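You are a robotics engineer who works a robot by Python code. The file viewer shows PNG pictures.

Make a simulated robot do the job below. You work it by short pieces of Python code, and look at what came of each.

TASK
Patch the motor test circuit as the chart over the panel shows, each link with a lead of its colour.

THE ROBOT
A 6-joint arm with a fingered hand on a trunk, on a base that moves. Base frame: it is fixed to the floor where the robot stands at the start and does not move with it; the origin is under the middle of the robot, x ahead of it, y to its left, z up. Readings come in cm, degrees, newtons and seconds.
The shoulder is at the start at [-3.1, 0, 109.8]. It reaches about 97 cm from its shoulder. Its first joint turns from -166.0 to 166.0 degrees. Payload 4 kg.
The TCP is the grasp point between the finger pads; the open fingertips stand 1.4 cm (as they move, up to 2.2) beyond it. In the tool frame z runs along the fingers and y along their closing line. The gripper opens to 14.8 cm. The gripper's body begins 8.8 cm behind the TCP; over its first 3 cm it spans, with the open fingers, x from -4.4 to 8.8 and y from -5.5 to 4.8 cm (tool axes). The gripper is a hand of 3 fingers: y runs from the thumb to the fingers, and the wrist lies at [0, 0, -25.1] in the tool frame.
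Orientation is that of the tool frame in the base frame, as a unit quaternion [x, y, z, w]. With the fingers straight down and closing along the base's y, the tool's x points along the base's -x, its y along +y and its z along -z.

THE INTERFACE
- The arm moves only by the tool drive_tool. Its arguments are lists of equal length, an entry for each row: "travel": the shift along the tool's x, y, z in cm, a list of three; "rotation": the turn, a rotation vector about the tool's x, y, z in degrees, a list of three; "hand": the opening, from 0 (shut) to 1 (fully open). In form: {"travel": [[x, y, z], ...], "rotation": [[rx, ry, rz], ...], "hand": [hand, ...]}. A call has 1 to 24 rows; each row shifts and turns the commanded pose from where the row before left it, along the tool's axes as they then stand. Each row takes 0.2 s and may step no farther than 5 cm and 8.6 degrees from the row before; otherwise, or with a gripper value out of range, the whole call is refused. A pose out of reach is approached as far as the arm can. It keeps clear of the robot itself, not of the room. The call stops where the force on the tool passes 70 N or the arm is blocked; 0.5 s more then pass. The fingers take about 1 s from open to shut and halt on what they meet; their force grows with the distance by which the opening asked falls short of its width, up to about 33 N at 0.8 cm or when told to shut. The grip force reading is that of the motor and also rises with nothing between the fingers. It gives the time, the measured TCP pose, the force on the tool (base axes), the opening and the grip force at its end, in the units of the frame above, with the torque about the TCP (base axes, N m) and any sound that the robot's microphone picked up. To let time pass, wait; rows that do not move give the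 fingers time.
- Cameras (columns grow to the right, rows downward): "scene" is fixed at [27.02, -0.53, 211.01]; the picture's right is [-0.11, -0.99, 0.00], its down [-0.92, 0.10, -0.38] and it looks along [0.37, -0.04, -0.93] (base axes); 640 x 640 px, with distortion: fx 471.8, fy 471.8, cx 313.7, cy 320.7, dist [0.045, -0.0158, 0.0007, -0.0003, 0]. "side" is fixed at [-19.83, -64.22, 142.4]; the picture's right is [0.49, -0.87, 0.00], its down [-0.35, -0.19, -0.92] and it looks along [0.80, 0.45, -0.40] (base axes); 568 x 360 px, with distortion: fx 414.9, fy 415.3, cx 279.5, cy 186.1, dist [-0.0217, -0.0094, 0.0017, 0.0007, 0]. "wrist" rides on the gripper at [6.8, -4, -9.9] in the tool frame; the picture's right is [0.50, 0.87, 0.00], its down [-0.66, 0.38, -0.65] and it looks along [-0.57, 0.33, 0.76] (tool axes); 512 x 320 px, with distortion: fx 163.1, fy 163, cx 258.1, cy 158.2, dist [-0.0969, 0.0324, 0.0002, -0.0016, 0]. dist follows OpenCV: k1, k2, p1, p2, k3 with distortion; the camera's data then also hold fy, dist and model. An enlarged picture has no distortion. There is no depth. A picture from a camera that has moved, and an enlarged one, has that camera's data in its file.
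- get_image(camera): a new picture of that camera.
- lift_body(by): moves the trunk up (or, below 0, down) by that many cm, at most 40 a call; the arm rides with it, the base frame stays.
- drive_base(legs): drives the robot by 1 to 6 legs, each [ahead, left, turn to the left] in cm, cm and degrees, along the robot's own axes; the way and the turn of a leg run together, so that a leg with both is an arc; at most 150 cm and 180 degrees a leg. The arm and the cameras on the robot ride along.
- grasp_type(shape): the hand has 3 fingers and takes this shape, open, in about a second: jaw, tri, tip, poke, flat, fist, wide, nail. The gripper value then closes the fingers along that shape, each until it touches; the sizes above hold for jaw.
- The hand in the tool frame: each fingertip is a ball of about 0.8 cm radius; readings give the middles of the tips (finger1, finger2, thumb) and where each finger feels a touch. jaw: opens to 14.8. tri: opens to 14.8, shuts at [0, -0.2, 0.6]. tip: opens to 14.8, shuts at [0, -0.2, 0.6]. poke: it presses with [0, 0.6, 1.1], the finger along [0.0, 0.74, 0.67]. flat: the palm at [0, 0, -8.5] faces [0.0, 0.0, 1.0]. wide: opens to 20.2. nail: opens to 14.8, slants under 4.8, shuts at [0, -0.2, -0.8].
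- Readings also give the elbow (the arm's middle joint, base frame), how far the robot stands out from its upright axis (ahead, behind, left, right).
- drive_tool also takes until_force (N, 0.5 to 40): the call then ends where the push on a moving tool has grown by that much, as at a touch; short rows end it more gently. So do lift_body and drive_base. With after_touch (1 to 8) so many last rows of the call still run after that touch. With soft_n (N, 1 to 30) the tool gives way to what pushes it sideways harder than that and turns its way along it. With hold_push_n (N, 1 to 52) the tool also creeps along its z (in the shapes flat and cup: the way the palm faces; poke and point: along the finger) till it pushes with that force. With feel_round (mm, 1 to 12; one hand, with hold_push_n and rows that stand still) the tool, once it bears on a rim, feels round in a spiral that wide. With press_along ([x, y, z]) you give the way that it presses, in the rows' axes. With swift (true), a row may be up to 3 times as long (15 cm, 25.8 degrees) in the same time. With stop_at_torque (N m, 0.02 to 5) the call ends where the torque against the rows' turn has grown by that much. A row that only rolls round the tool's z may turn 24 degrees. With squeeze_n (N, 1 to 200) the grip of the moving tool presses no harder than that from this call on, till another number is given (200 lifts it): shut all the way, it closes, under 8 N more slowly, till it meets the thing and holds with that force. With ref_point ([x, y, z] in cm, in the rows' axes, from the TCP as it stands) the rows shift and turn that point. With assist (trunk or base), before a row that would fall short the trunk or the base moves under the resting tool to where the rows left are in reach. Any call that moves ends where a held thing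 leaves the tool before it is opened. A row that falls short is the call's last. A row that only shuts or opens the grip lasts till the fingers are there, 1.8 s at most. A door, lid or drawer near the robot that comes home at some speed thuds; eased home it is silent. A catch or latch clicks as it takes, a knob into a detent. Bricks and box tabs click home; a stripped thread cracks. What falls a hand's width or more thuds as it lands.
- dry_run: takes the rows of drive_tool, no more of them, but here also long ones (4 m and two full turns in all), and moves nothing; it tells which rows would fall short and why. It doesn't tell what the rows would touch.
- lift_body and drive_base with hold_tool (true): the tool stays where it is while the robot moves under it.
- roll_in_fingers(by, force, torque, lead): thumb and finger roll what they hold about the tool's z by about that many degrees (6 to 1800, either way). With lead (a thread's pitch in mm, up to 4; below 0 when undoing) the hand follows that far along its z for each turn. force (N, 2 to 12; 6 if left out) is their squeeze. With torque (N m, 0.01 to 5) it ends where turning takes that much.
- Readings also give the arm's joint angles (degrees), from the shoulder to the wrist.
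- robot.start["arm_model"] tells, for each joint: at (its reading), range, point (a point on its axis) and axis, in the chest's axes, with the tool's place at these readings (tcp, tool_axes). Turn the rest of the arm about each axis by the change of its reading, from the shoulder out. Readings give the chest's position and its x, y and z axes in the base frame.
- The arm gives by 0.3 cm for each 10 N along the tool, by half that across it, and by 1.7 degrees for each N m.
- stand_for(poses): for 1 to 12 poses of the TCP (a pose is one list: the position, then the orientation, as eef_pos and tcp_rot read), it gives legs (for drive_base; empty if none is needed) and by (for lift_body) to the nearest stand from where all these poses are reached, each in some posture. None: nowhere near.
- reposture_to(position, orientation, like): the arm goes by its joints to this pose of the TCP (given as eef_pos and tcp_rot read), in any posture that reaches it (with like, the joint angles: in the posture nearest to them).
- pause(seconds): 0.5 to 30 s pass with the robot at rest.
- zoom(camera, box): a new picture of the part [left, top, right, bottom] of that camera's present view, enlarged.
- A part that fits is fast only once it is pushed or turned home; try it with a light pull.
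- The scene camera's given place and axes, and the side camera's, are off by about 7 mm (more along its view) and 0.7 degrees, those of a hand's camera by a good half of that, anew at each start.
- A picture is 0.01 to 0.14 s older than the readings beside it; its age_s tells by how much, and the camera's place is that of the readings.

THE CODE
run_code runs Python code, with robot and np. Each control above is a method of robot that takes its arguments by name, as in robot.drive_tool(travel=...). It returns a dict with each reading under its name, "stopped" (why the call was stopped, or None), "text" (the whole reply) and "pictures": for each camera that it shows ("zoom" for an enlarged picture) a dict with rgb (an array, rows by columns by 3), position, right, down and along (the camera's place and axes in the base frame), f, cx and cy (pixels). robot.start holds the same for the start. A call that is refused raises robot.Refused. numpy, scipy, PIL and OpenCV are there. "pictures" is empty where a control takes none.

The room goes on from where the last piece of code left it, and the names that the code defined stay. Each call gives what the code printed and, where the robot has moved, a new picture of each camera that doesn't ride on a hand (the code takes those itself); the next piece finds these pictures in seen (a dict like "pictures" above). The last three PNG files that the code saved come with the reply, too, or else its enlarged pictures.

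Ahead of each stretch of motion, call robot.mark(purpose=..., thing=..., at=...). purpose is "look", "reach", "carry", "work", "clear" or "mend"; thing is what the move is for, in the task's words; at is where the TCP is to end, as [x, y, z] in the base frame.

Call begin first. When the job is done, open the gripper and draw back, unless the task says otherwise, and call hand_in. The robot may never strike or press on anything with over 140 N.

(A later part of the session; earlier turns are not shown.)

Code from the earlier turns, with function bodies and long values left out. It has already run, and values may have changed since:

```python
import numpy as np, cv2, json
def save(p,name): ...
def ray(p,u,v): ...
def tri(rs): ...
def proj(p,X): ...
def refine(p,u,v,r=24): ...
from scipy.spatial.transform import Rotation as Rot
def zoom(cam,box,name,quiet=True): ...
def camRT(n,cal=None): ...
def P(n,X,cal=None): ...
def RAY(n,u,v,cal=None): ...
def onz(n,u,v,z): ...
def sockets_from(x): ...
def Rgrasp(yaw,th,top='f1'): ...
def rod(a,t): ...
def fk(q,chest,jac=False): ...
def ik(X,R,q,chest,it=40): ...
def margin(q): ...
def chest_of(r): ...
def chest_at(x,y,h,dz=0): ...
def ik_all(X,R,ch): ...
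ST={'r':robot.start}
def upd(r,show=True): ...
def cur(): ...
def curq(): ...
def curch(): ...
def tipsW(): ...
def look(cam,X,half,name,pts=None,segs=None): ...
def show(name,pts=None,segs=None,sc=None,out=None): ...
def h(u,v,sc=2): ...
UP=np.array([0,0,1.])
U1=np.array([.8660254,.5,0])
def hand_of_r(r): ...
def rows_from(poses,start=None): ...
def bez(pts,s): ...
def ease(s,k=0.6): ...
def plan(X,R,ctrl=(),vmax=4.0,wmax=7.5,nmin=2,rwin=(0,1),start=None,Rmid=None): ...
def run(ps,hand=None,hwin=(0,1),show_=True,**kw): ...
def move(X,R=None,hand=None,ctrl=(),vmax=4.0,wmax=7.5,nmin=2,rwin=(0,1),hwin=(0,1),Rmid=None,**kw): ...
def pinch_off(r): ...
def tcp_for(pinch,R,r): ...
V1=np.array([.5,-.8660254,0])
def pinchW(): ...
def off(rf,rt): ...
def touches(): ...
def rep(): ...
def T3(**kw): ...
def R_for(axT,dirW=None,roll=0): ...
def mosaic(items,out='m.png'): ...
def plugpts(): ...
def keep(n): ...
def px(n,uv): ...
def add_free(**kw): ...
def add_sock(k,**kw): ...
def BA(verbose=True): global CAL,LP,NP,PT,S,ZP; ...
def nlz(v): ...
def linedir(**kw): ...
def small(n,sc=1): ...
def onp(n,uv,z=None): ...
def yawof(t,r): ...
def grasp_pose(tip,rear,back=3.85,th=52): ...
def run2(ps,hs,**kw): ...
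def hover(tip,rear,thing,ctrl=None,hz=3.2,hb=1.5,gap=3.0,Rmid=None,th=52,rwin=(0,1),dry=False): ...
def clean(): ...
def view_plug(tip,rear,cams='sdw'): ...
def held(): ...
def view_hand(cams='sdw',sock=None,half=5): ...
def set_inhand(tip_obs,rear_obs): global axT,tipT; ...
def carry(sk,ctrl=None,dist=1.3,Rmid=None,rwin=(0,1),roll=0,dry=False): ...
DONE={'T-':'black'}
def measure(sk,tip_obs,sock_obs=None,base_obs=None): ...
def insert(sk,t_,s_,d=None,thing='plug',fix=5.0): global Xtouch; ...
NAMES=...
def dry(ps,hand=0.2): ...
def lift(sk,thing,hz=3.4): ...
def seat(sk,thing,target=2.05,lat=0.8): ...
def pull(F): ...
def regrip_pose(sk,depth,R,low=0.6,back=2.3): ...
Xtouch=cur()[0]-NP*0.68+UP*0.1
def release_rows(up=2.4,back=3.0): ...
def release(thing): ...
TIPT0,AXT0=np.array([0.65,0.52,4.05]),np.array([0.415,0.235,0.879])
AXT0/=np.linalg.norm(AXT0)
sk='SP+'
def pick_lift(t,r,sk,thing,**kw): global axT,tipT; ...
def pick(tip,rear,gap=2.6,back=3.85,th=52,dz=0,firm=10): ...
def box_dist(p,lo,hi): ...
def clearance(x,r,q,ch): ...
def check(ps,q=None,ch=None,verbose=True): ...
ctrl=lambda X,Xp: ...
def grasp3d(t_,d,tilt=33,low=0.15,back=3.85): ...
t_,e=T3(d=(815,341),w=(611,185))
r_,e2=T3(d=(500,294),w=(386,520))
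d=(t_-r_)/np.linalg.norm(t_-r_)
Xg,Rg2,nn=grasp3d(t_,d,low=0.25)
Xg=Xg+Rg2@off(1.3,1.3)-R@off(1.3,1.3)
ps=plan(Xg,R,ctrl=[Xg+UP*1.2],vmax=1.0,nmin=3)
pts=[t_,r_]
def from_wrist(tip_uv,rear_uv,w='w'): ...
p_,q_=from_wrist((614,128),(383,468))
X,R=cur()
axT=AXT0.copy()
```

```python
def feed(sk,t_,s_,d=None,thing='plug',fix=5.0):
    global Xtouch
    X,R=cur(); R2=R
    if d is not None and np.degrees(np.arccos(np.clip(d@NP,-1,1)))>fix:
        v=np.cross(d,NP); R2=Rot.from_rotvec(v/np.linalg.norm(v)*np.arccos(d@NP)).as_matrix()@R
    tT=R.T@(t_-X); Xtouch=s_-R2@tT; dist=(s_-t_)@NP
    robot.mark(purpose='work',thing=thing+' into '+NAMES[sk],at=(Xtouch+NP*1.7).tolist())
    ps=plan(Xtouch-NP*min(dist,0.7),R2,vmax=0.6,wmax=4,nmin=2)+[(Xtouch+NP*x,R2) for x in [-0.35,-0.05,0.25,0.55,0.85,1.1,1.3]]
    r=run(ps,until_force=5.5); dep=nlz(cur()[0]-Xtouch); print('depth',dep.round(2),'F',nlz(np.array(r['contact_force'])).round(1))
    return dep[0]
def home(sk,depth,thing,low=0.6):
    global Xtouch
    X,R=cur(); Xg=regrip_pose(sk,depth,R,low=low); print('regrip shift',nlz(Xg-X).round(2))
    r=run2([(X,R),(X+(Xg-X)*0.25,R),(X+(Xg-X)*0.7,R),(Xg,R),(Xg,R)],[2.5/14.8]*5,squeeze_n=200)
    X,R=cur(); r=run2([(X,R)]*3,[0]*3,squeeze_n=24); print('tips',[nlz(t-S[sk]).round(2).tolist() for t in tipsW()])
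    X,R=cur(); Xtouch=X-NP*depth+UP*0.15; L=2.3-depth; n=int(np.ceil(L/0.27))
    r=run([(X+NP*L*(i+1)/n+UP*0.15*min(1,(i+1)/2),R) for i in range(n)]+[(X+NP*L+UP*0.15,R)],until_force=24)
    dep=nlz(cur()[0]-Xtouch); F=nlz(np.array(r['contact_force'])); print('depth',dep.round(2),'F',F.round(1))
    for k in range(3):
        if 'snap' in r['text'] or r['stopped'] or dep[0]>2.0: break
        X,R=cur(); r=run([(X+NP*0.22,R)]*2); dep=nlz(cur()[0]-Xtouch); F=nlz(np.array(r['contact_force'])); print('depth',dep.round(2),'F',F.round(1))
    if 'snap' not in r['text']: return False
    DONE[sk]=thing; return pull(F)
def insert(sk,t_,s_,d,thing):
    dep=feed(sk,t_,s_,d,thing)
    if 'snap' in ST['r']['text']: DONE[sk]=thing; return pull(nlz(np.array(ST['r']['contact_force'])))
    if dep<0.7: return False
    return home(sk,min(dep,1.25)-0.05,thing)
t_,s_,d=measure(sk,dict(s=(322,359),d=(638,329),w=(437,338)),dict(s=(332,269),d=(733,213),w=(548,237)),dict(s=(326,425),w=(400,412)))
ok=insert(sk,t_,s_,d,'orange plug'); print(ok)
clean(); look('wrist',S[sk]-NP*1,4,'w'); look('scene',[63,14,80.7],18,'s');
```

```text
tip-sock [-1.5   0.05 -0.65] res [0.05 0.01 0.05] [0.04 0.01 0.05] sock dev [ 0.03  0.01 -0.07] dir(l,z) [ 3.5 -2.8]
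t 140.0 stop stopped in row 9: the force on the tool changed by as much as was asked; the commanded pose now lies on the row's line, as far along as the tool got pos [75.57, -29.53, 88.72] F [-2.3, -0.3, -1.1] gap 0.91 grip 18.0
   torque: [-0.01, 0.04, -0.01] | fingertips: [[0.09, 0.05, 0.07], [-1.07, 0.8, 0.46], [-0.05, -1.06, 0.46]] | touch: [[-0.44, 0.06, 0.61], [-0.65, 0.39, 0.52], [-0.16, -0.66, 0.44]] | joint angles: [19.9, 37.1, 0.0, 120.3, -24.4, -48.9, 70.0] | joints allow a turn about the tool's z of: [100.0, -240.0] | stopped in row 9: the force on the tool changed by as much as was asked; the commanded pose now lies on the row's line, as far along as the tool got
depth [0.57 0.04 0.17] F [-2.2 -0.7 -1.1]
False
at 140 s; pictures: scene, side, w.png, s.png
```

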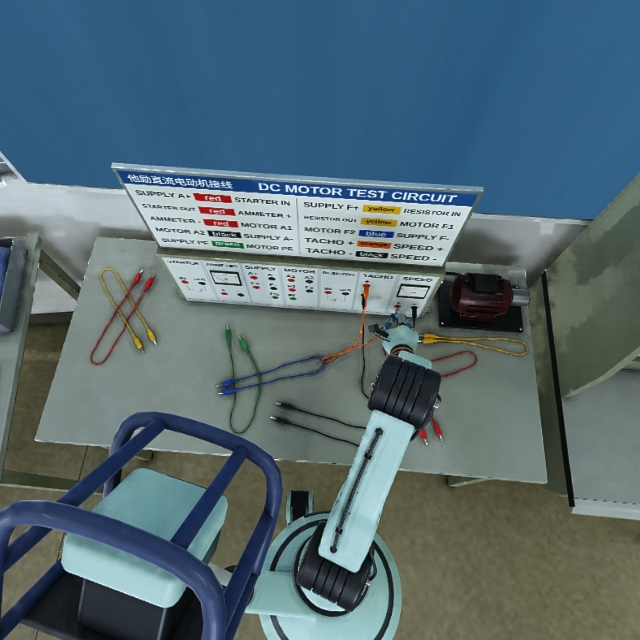

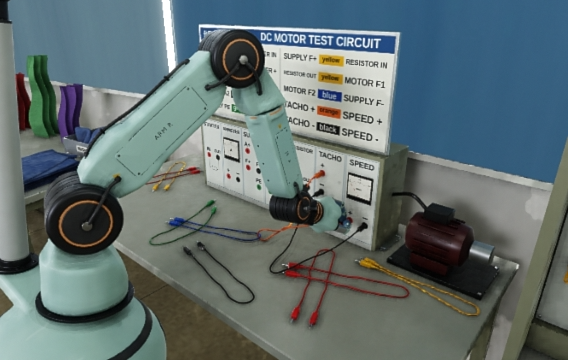

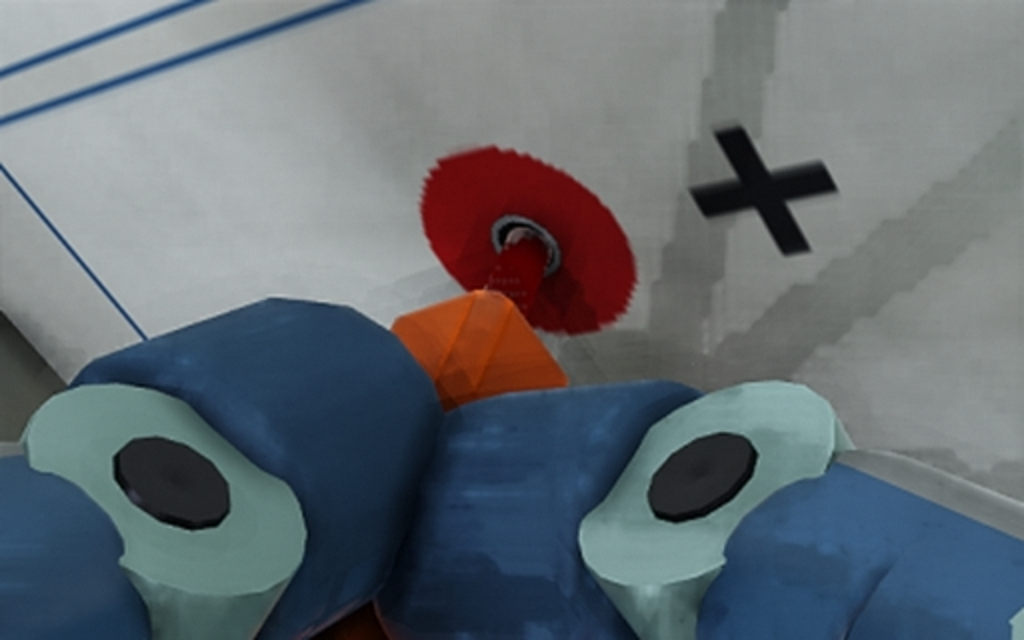

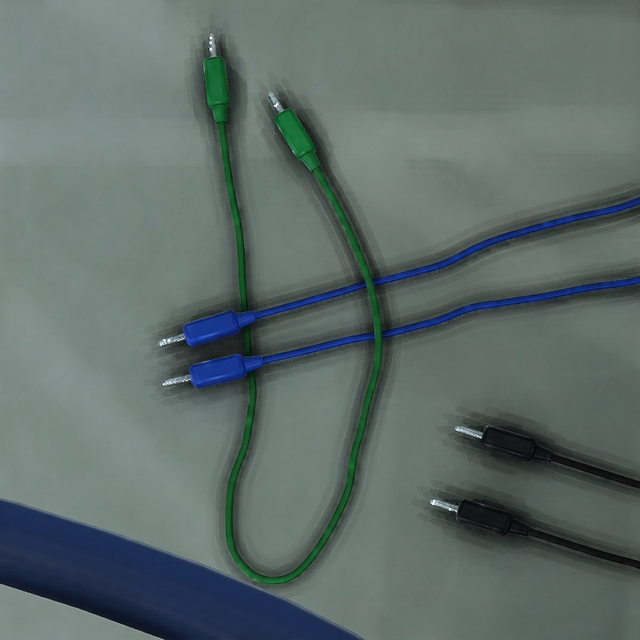

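```python
X,R=cur(); r=run([(X+NP*x-UP*0.1,R) for x in [0.2,0.4,0.6,0.75]],until_force=7); dep=nlz(cur()[0]-Xtouch); print(dep,nlz(np.array(r['contact_force'])))
ok=home(sk,min(dep[0],1.25)-0.05,'orange plug') if dep[0]>0.7 else False; print(ok)
clean(); look('wrist',S[sk]-NP*1,4,'w');
```

```text
t 141.2 stop stopped in row 3: the force on the tool changed by as much as was asked; the commanded pose now lies on the row's line, as far along as the tool got pos [75.69, -29.38, 88.65] F [-3.1, -0.3, 0.7] gap 0.92 grip 18.1
   torque: [0.01, 0.0, 0.0] | fingertips: [[-0.02, 0.01, 0.13], [-1.07, 0.8, 0.46], [-0.05, -1.06, 0.46]] | touch: [[-0.36, 0.03, 0.7], [-0.71, 0.4, 0.53], [-0.2, -0.69, 0.55]] | joint angles: [19.8, 37.3, 0.0, 120.0, -24.2, -48.9, 70.0] | joints allow a turn about the tool's z of: [100.0, -240.0] | stopped in row 3: the force on the tool changed by as much as was asked; the commanded pose now lies on the row's line, as far along as the tool got
[0.65418899 0.21363037 0.10039161] [-2.98228744 -0.89775365  0.7       ]
False
at 141 s; pictures: scene, side, w.png
```

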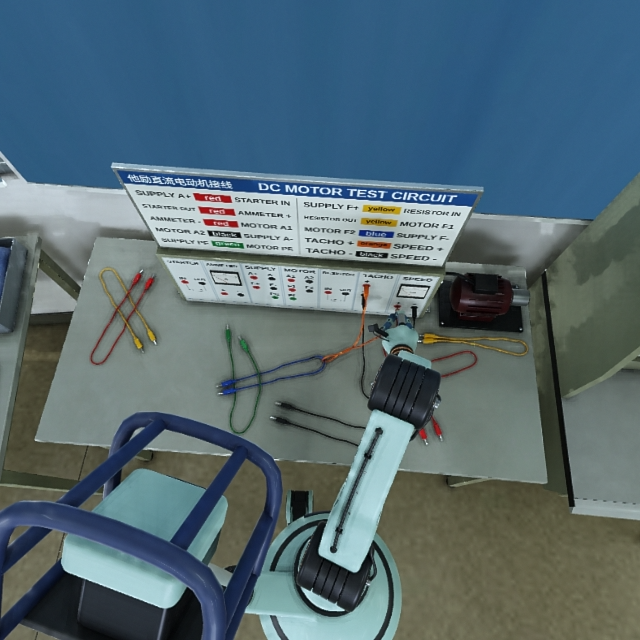

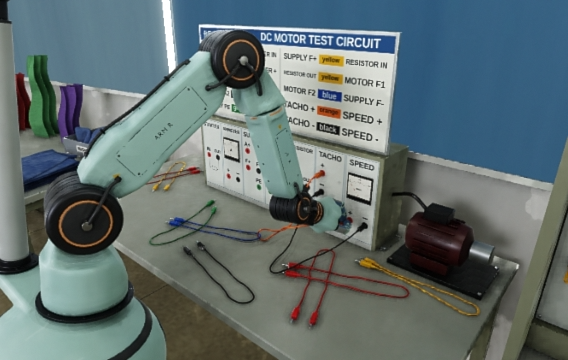

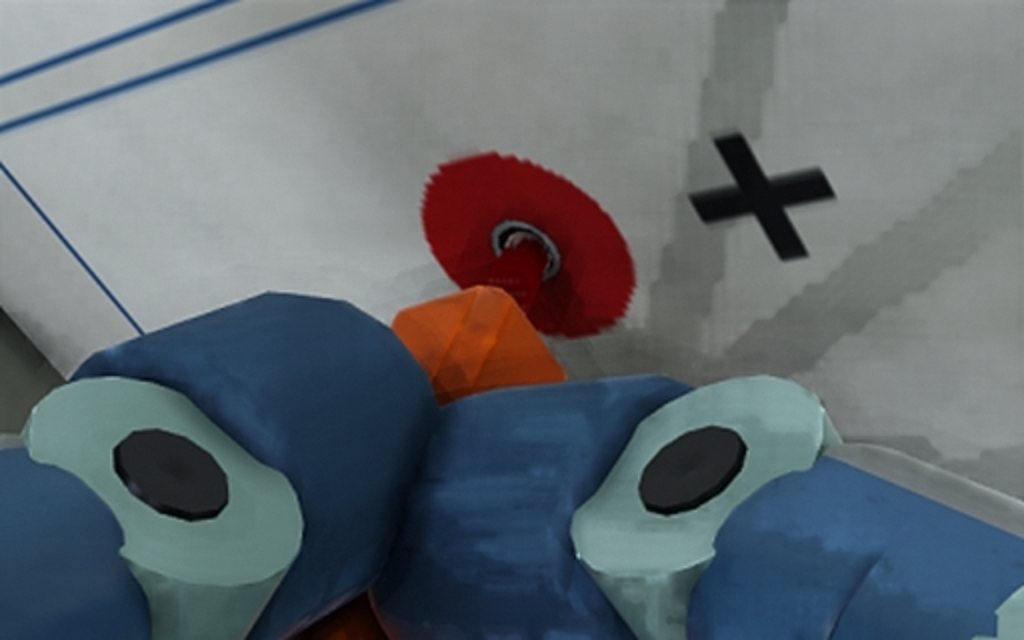

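```python
X,R=cur(); dv=nlz(X-Xtouch); cor=-LP*dv[1]*0.8
r=run([(X+NP*x+cor,R) for x in [0.25,0.5,0.75,0.95,0.95]]); dep=nlz(cur()[0]-Xtouch); print(dep,nlz(np.array(r['contact_force']))); rep()
clean(); look('wrist',S[sk]-NP*1,4,'w');
```

```text
t 142.2 stop None pos [75.93, -29.71, 88.74] F [-15.1, 3.9, 3.1] gap 0.94 grip 18.4
   torque: [0.0, 0.09, 0.01] | fingertips: [[-0.02, 0.01, 0.13], [-1.07, 0.8, 0.46], [-0.05, -1.06, 0.46]] | touch: [[-0.41, -0.09, 0.71], [-0.78, 0.25, 0.5], [-0.22, -0.75, 0.54]] | joint angles: [19.9, 37.5, 0.0, 119.0, -24.8, -47.8, 70.7] | joints allow a turn about the tool's z of: [100.0, -240.0]
[ 0.95384009 -0.06333393  0.19039161] [-15.57033655   0.88578769   3.1       ]
tipsW [[76.03, -29.75, 88.67], [75.83, -30.94, 88.05], [76.23, -28.86, 88.02]]
touchW [[76.32, -29.92, 88.05], [75.97, -30.34, 88.01], [76.23, -29.22, 87.99]]
at 142 s; pictures: scene, side, w.png
```

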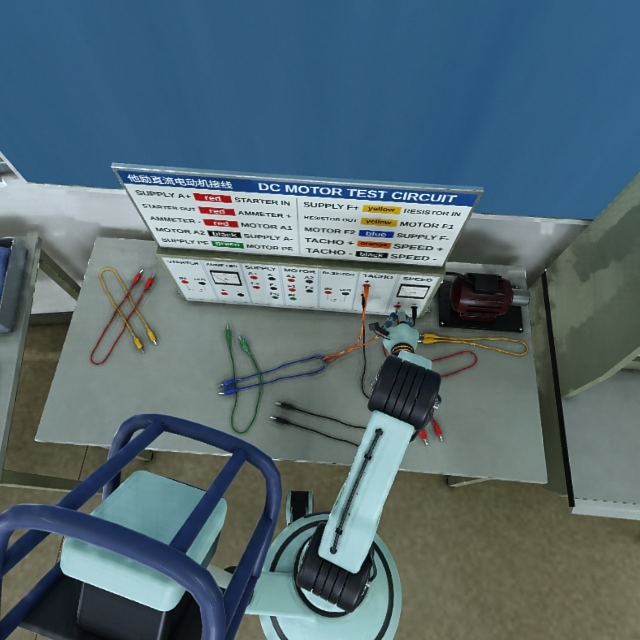

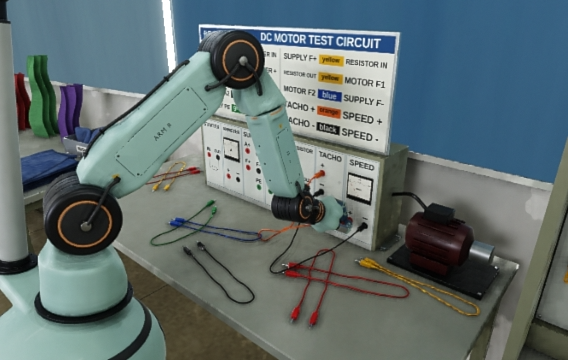

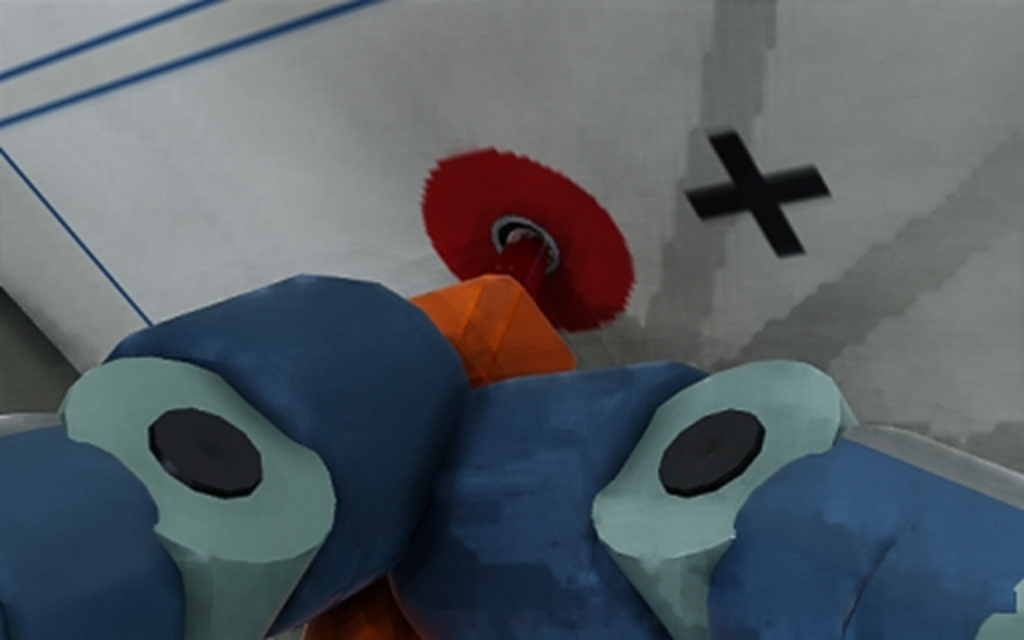

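```python
X,R=cur(); piv=S[sk]+NP*0.3
def rot_about(X,R,piv,axis,deg):
    Q=Rot.from_rotvec(axis*np.radians(deg)).as_matrix(); return piv+Q@(X-piv),Q@R
ps=[(X-NP*0.35,R),(X-NP*0.7,R)]+[rot_about(X-NP*0.7,R,piv-NP*0.7,LP,-a) for a in (3,6,9)]
r=run(ps); print(nlz(np.array(r['contact_force']))); print('tips',[nlz(t-S[sk]).round(2).tolist() for t in tipsW()])
X,R=cur(); r=run([(X+NP*x,R) for x in [0.25,0.5,0.75,0.95,0.95]],until_force=14); print(nlz(cur()[0]-X),nlz(np.array(r['contact_force']))); print('tips',[nlz(t-S[sk]).round(2).tolist() for t in tipsW()])
clean(); look('wrist',S[sk]-NP*1,4,'w');
```

```text
t 143.8 stop None pos [75.74, -29.65, 88.16] F [-0.8, 1.4, 1.2] gap 0.94 grip 17.3
   torque: [0.03, 0.02, 0.05] | fingertips: [[-0.02, 0.01, 0.13], [-1.07, 0.8, 0.46], [-0.05, -1.06, 0.46]] | touch: [[-0.39, -0.03, 0.57], [-0.67, 0.38, 0.52], [-0.21, -0.69, 0.51]] | joint angles: [20.8, 42.8, 0.0, 120.5, -22.8, -63.1, 67.1] | joints allow a turn about the tool's z of: [100.0, -240.0]
[-1.05723957  1.21747463  1.2       ]
tips [[-3.39, -0.08, 1.07], [-3.26, -1.28, 0.46], [-3.28, 0.84, 0.44]]
t 144.9 stop None pos [76.24, -29.57, 88.04] F [-11.0, 4.1, 3.1] gap 0.94 grip 18.2
   torque: [0.03, 0.07, 0.0] | fingertips: [[-0.02, 0.01, 0.13], [-1.07, 0.8, 0.46], [-0.05, -1.06, 0.46]] | touch: [[-0.37, -0.12, 0.67], [-0.78, 0.43, 0.51], [-0.14, -0.77, 0.57]] | joint angles: [20.4, 43.1, 0.0, 119.3, -22.5, -62.1, 67.4] | joints allow a turn about the tool's z of: [100.0, -240.0]
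[ 0.47485985  0.17580705 -0.12      ] [-11.58771383   1.88012983   3.1       ]
tips [[-2.92, 0.1, 0.95], [-2.79, -1.11, 0.35], [-2.8, 1.01, 0.32]]
at 145 s; pictures: scene, side, w.png
```

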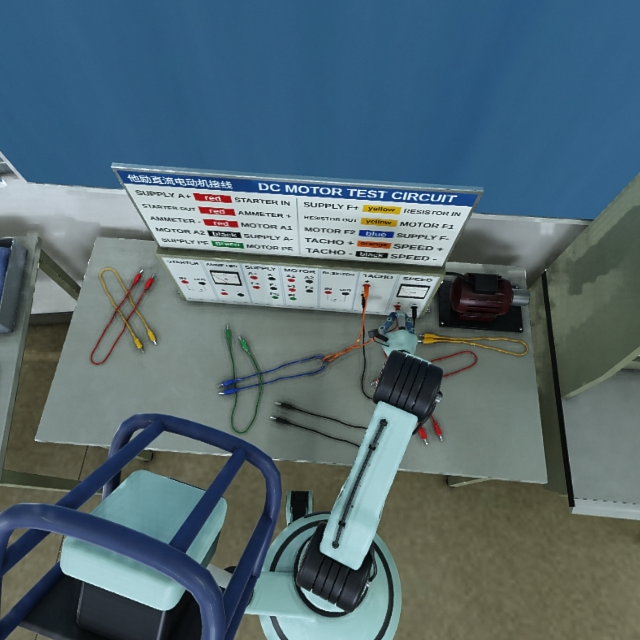

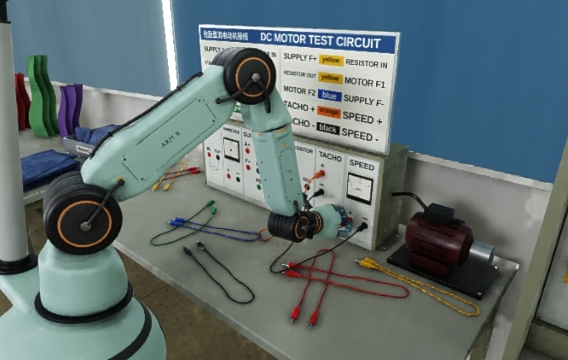

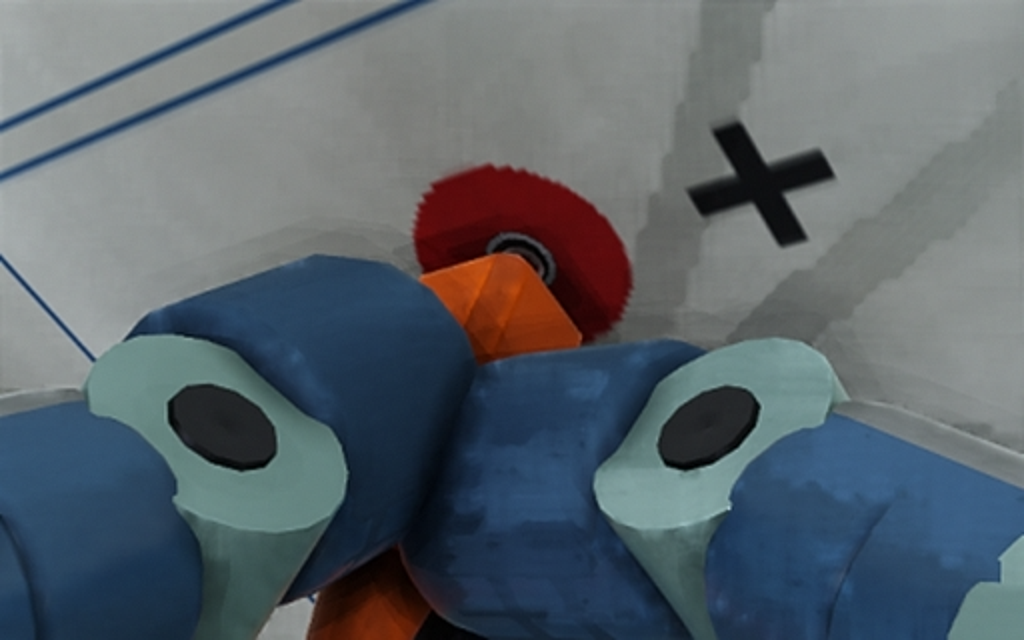

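```python
Xtouch=cur()[0]-NP*1.28
for k in range(3):
    X,R=cur(); r=run([(X+NP*0.22,R)]*2); dep=nlz(cur()[0]-Xtouch); F=nlz(np.array(r['contact_force'])); print('depth',dep.round(2),'F',F.round(1))
    if 'snap' in r['text'] or r['stopped'] or dep[0]>2.0: break
if 'snap' in r['text']: DONE[sk]='orange'; pull(F)
clean(); look('wrist',S[sk]-NP*1,4,'w'); look('scene',[72,14,80.7],9,'s');
```

```text
t 145.8 stop None pos [76.84, -29.79, 88.2] F [-2.3, 1.8, 5.3] gap 0.85 grip 0.1
   torque: [0.03, 0.03, 0.03] | fingertips: [[-0.21, -0.07, 0.01], [-0.49, 0.92, 0.42], [0.04, -0.93, 0.45]] | joint angles: [20.1, 43.3, 0.0, 118.3, -22.4, -61.5, 67.7] | joints allow a turn about the tool's z of: [100.0, -240.0]
depth [ 1.91 -0.1   0.16] F [-2.6  1.3  5.3]
t 146.7 stop None pos [77.09, -29.92, 88.03] F [-2.0, 0.6, 1.3] gap 0.53 grip 13.4
   torque: [0.02, 0.05, -0.04] | fingertips: [[0.02, -0.1, 0.18], [-0.39, 0.82, 0.47], [0.0, -1.07, 0.43]] | touch: [[-0.3, -0.07, 0.51], [-0.43, 0.32, 0.99], [-0.13, -0.73, 0.47]] | joint angles: [20.0, 43.3, 0.0, 117.9, -22.2, -61.1, 67.7] | joints allow a turn about the tool's z of: [100.0, -240.0]
depth [ 2.18 -0.18 -0.01] F [-2.1  0.2  1.3]
at 147 s; pictures: scene, side, w.png, s.png
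```

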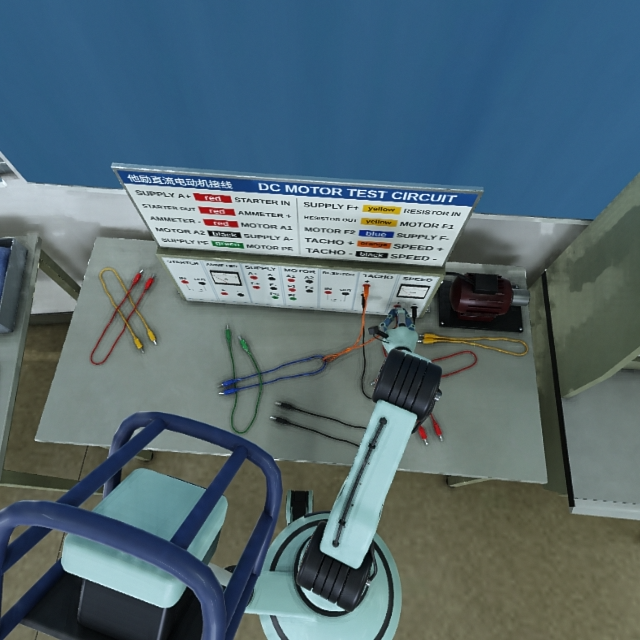

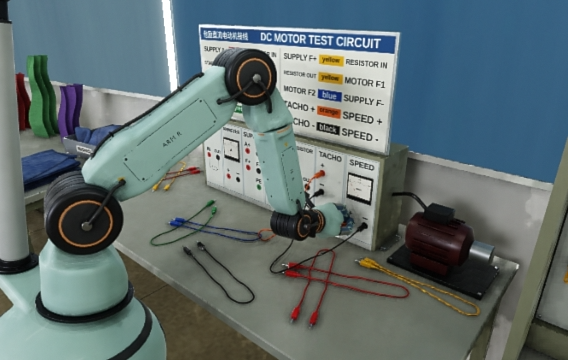

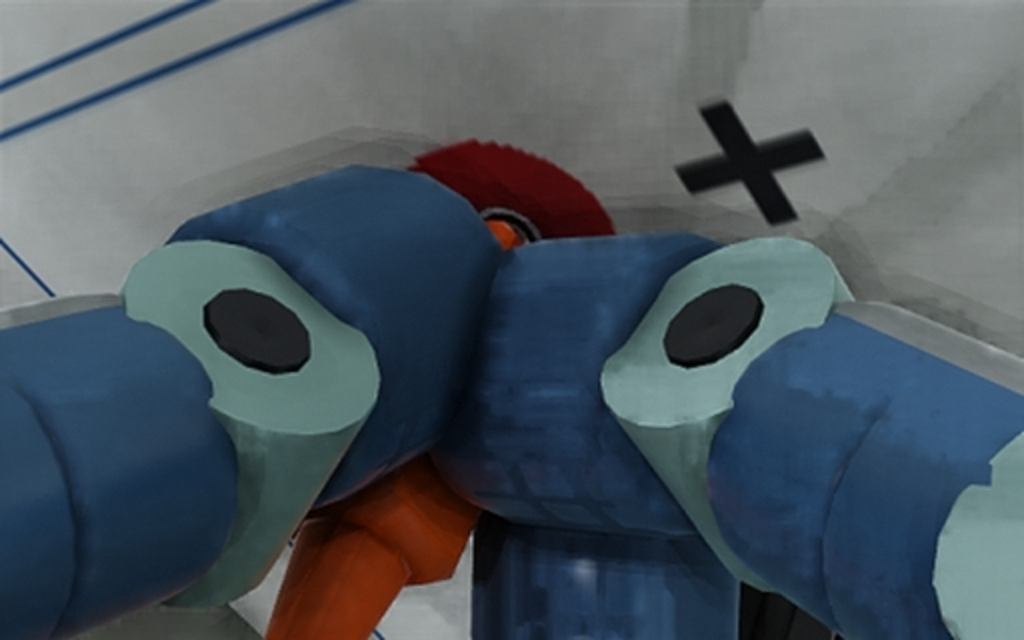

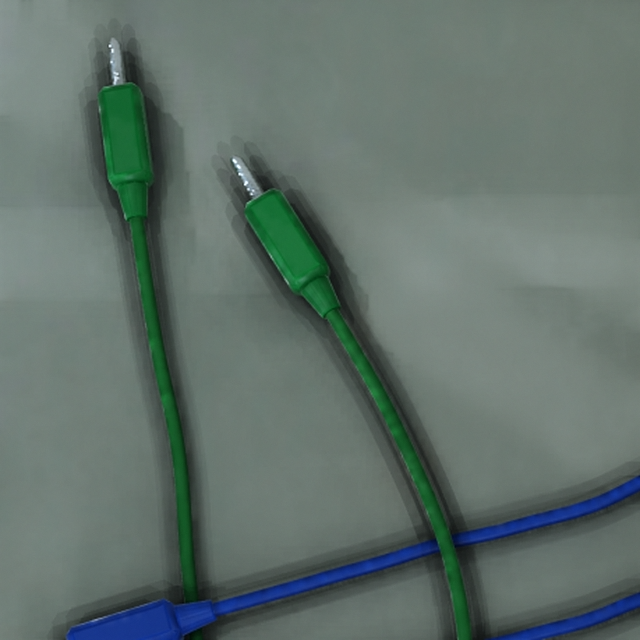

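```python
X,R=cur()
robot.mark(purpose='mend',thing='orange plug in SPEED +: grip anew and push home',at=regrip_pose(sk,1.7,R).tolist())
r=run2([(X+UP*0.3-NP*0.2,R),(X+UP*0.3-NP*0.7,R)],[1.0/14.8,2.0/14.8],squeeze_n=200)
ok=home(sk,1.25,'orange plug'); print(ok)
clean(); look('wrist',S[sk]-NP*1,4,'w');
```

```text
t 147.6 stop None pos [76.55, -29.79, 88.42] F [-0.9, -0.8, -1.4] gap 1.79 grip 0.0
   torque: [0.02, 0.0, 0.02] | fingertips: [[1.47, 0.8, 0.55], [-1.48, 0.91, 0.57], [-0.01, -1.78, 0.58]] | joint angles: [20.3, 42.7, 0.0, 119.2, -22.5, -61.8, 67.5] | joints allow a turn about the tool's z of: [100.0, -240.0]
regrip shift [-0.19  0.03 -1.19]
t 149.3 stop None pos [76.35, -29.65, 87.15] F [0.3, -0.7, 1.1] gap 2.58 grip 0.1
   torque: [0.01, 0.04, -0.01] | fingertips: [[1.74, 1.0, 0.6], [-1.7, 1.01, 0.57], [0.07, -1.98, 0.47]] | joint angles: [20.3, 44.4, 0.0, 118.8, -22.2, -63.0, 67.0] | joints allow a turn about the tool's z of: [100.0, -240.0]
t 151.1 stop None pos [76.39, -29.62, 87.2] F [2.2, -0.1, 2.8] gap 0.75 grip 24.5
   mean force: [0.07, 0.5, 1.2] | torque: [0.0, -0.05, 0.01] | fingertips: [[0.77, 0.52, 0.65], [-0.84, 0.79, 0.63], [0.02, -1.14, 0.57]] | touch: [[0.47, 0.45, 0.93], [-0.76, 0.31, 0.65], [-0.22, -0.83, 0.62]] | joint angles: [20.3, 44.5, 0.0, 118.8, -22.2, -63.2, 67.0] | joints allow a turn about the tool's z of: [100.0, -240.0]
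tips [[-1.95, 0.02, 0.82], [-2.4, -1.0, -0.37], [-2.53, 1.1, -0.53]]
t 152.4 stop None pos [76.87, -29.82, 87.48] F [-9.4, 4.0, 3.0] gap 0.82 grip 23.7
   torque: [0.03, -0.08, 0.0] | fingertips: [[0.66, 0.57, 0.5], [-0.95, 0.8, 0.49], [0.04, -1.19, 0.49]] | touch: [[0.39, 0.54, 0.93], [-0.7, 0.38, 0.5], [-0.15, -0.67, 0.52]] | joint angles: [20.0, 44.4, 0.0, 117.8, -22.1, -61.9, 67.4] | joints allow a turn about the tool's z of: [100.0, -240.0] | heard: snap
depth [ 1.76 -0.1   0.13] F [-10.    2.1   3. ]
t 154.1 stop None pos [76.84, -29.72, 87.35] F [2.2, 1.7, 4.3] gap 0.81 grip 23.7
   torque: [0.01, -0.11, 0.01] | fingertips: [[0.66, 0.57, 0.5], [-0.84, 0.76, 0.58], [-0.01, -1.13, 0.46]] | touch: [[0.36, 0.46, 0.98], [-0.53, 0.37, 0.53], [-0.21, -0.65, 0.55]] | joint angles: [20.0, 44.5, 0.0, 118.1, -22.1, -62.6, 67.1] | joints allow a turn about the tool's z of: [100.0, -240.0]
pull depth [ 1.71 -0.01 -0.  ] F [1.8 2.1 4.3]
True
at 154 s; pictures: scene, side, w.png
```

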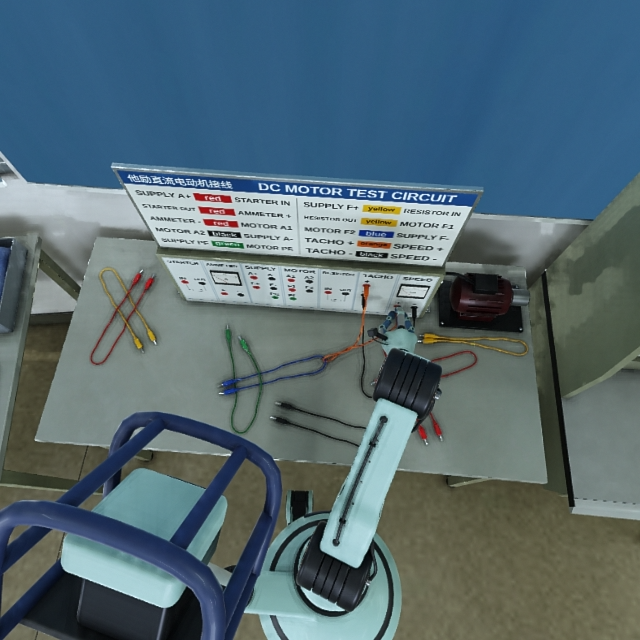

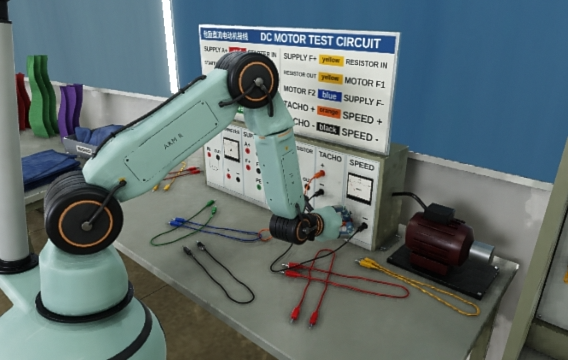

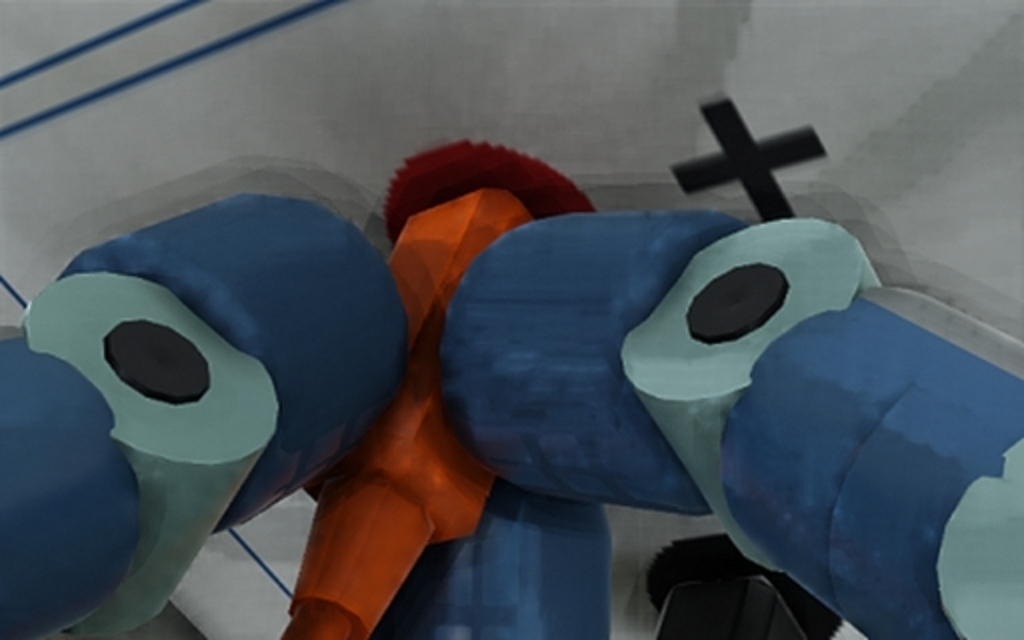

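```python
release('orange plug in SPEED +')
clean(); look('scene',[72,14,80.7],9,'s0')
gt=onp('s',(234,155)); gr=onp('s',(332,315)); show('s0',[gt,gr]); print(nlz(gt),nlz(gr),yawof(gt,gr))
X,R=cur(); Xg,Rg,a=grasp_pose(gt,gr)
hover(gt,gr,'green lead, first plug',ctrl=[X-NP*3+UP*16,X-NP*2+UP*20+LP*20,Xg+UP*18-a*2],hb=0.5,gap=2.6,rwin=(0.05,0.9))
clean(); view_plug(gt,gr,'sw')
```

```text
t 157.1 stop None pos [73.81, -29.3, 89.53] F [0.1, 0.4, -0.2] gap 2.77 grip 0.1
   torque: [-0.01, 0.04, -0.01] | fingertips: [[1.86, 1.14, 0.63], [-2.04, 1.15, 0.69], [-0.04, -2.25, 0.54]] | joint angles: [21.7, 39.8, 0.0, 124.8, -23.5, -64.7, 66.7] | joints allow a turn about the tool's z of: [100.0, -230.0]
[73.17953846 30.83441006 80.72509026] [68.66457368 27.43112196 80.72509026] 25.782485505989648
plan: n 21 err 0.0 margin 12 maxstep 5 min|J6| 33 q [-24.  37. 126. -12. -42.  58.] clear (np.float64(6.9), 'table:2', 20)
t 161.7 stop None pos [74.15, 14.14, 84.86] F [0.9, 0.0, 0.3] gap 2.44 grip 0.0
   torque: [0.0, 0.02, 0.02] | fingertips: [[1.83, 0.94, 0.6], [-1.78, 1.0, 0.58], [0.03, -2.16, 0.62]] | joint angles: [-23.9, 36.9, 0.0, 125.1, -11.9, -41.8, 58.2] | joints allow a turn about the tool's z of: [110.0, -230.0]
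at 162 s; pictures: scene, side, s.png, w.png
```

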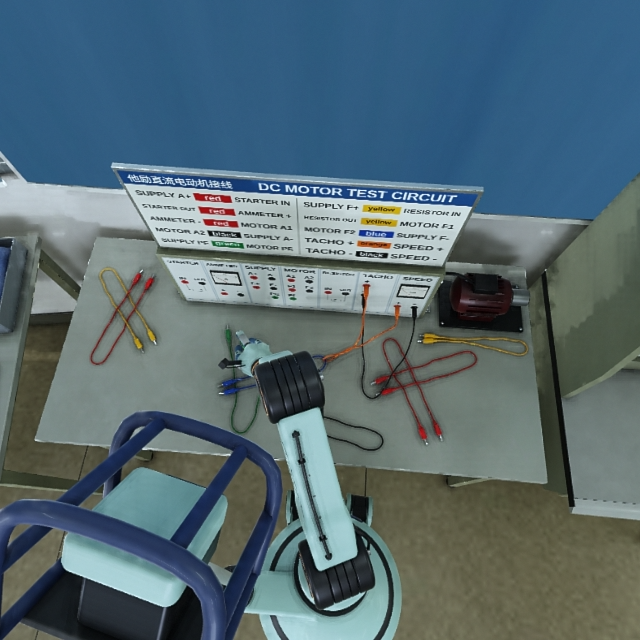

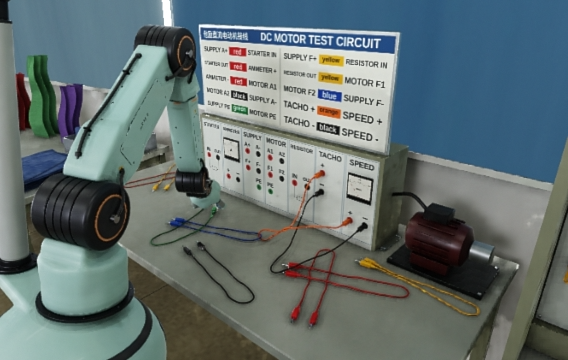

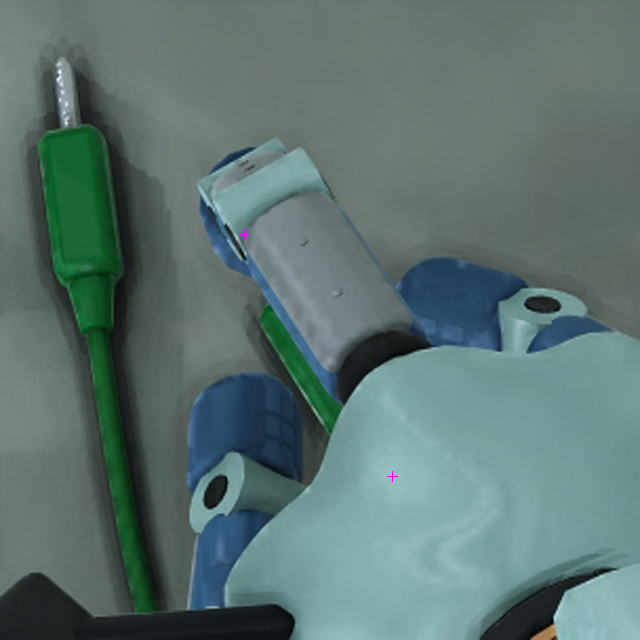

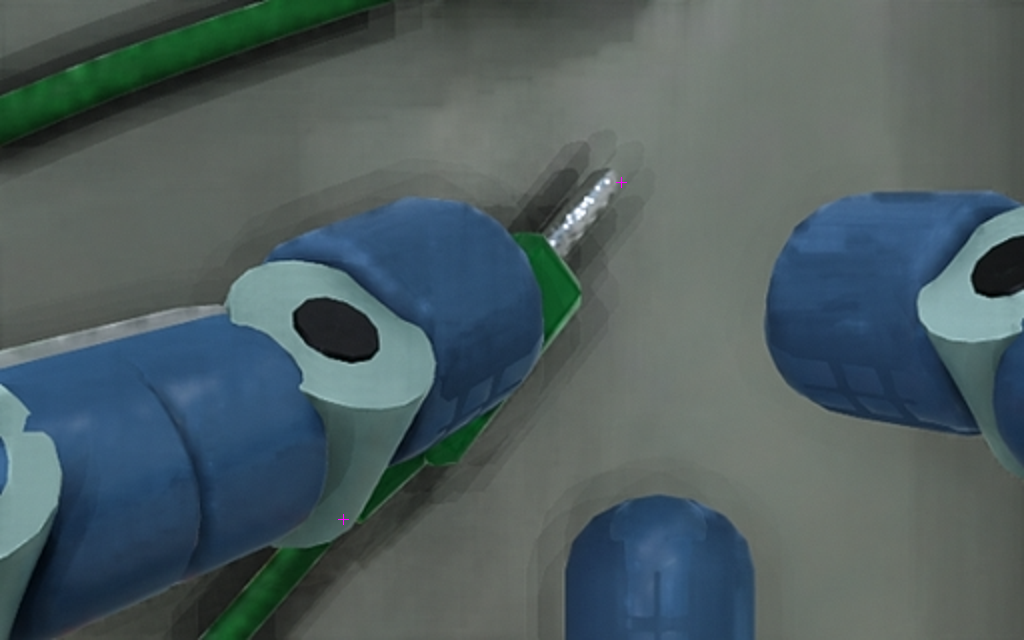

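```python
gt2=onp('w',(613,172)); print(gt2-gt); gr=gr+(gt2-gt)*0.3; gt=(gt+gt2*2)/3
sk='MPE'
def pre(sk,**kw):
    carry(sk,**kw); t=tipsW(); print('gap',ST['r']['finger_gap'],'grip',ST['r']['grip_force'])
if pick_lift(gt,gr,sk,'green lead, first plug',firm=17):
    pre(sk,ctrl=lambda X,Xp:[X+UP*6,Xp-NP*4+UP*1],dist=1.5,rwin=(0.1,0.95))
    clean(); view_hand('sw',sock=sk)
else: clean(); view_plug(gt,gr,'sw')
```

```text
[-1.01079833e-01  1.66686815e-01 -1.42108547e-14]
t 162.9 stop None pos [74.13, 14.48, 82.24] F [-0.2, -0.2, -0.7] gap 2.44 grip 0.1
   torque: [-0.02, -0.02, 0.01] | fingertips: [[1.83, 0.94, 0.6], [-1.78, 1.0, 0.58], [0.03, -2.16, 0.62]] | joint angles: [-23.7, 41.0, 0.0, 123.6, -12.3, -43.9, 57.1] | joints allow a turn about the tool's z of: [110.0, -230.0]
t 164.6 stop None pos [74.18, 14.54, 81.64] F [-0.8, 1.5, 6.8] gap 0.91 grip 2.5
   torque: [0.06, -0.01, 0.0] | fingertips: [[0.52, 0.28, 0.49], [-1.14, 0.73, 0.56], [-0.03, -1.31, 0.5]] | touch: [[0.05, 0.27, 1.15], [-0.75, 0.3, 0.69], [-0.36, -1.15, 0.99]] | joint angles: [-23.3, 41.8, 0.0, 122.9, -13.4, -44.2, 58.3] | joints allow a turn about the tool's z of: [110.0, -230.0]
tipsW [[74.84, 14.89, 81.8], [74.77, 13.5, 80.8], [73.65, 15.53, 80.8]]
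touchW [[75.18, 14.81, 81.07], [74.67, 14.08, 80.82], [74.02, 15.38, 80.34]]
t 165.4 stop None pos [74.22, 14.52, 81.65] F [0.4, 1.2, 7.4] gap 0.83 grip 17.4
   mean force: [-0.29, 0.64, 6.04] | torque: [0.11, -0.15, -0.01] | fingertips: [[0.37, 0.26, 0.38], [-0.94, 0.88, 0.51], [-0.02, -1.13, 0.44]] | touch: [[0.15, 0.21, 1.21], [-0.69, 0.38, 0.63], [-0.18, -0.67, 0.52]] | joint angles: [-23.3, 41.9, 0.0, 123.0, -13.3, -44.4, 58.1] | joints allow a turn about the tool's z of: [110.0, -230.0]
tipsW [[74.75, 14.74, 81.77], [74.93, 13.5, 81.04], [73.78, 15.38, 80.92]]
touchW [[75.25, 14.92, 81.09], [74.74, 14.03, 80.94], [74.1, 15.01, 80.95]]
err [-0.    0.14 -0.03]
picked True
plan: n 10 err 0.0 margin 18 maxstep 7 min|J6| 44 q [-22.  38. 122.  27. -52.  50.] clear (np.float64(4.7), 'table:2', 0)
t 167.7 stop None pos [79.67, 0.18, 88.12] F [-0.6, 0.2, -0.3] gap 0.78 grip 11.5
   torque: [0.0, 0.0, -0.02] | fingertips: [[0.12, 0.09, 0.31], [-0.94, 0.88, 0.51], [-0.02, -1.13, 0.44]] | touch: [[-0.29, 0.12, 0.77], [-0.67, 0.23, 0.61], [-0.25, -0.85, 0.45]] | joint angles: [-21.8, 37.7, 0.0, 122.0, 27.2, -51.6, 50.2] | joints allow a turn about the tool's z of: [120.0, -220.0]
gap 0.78 grip 11.5
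at 168 s; pictures: scene, side, s.png, w.png
```

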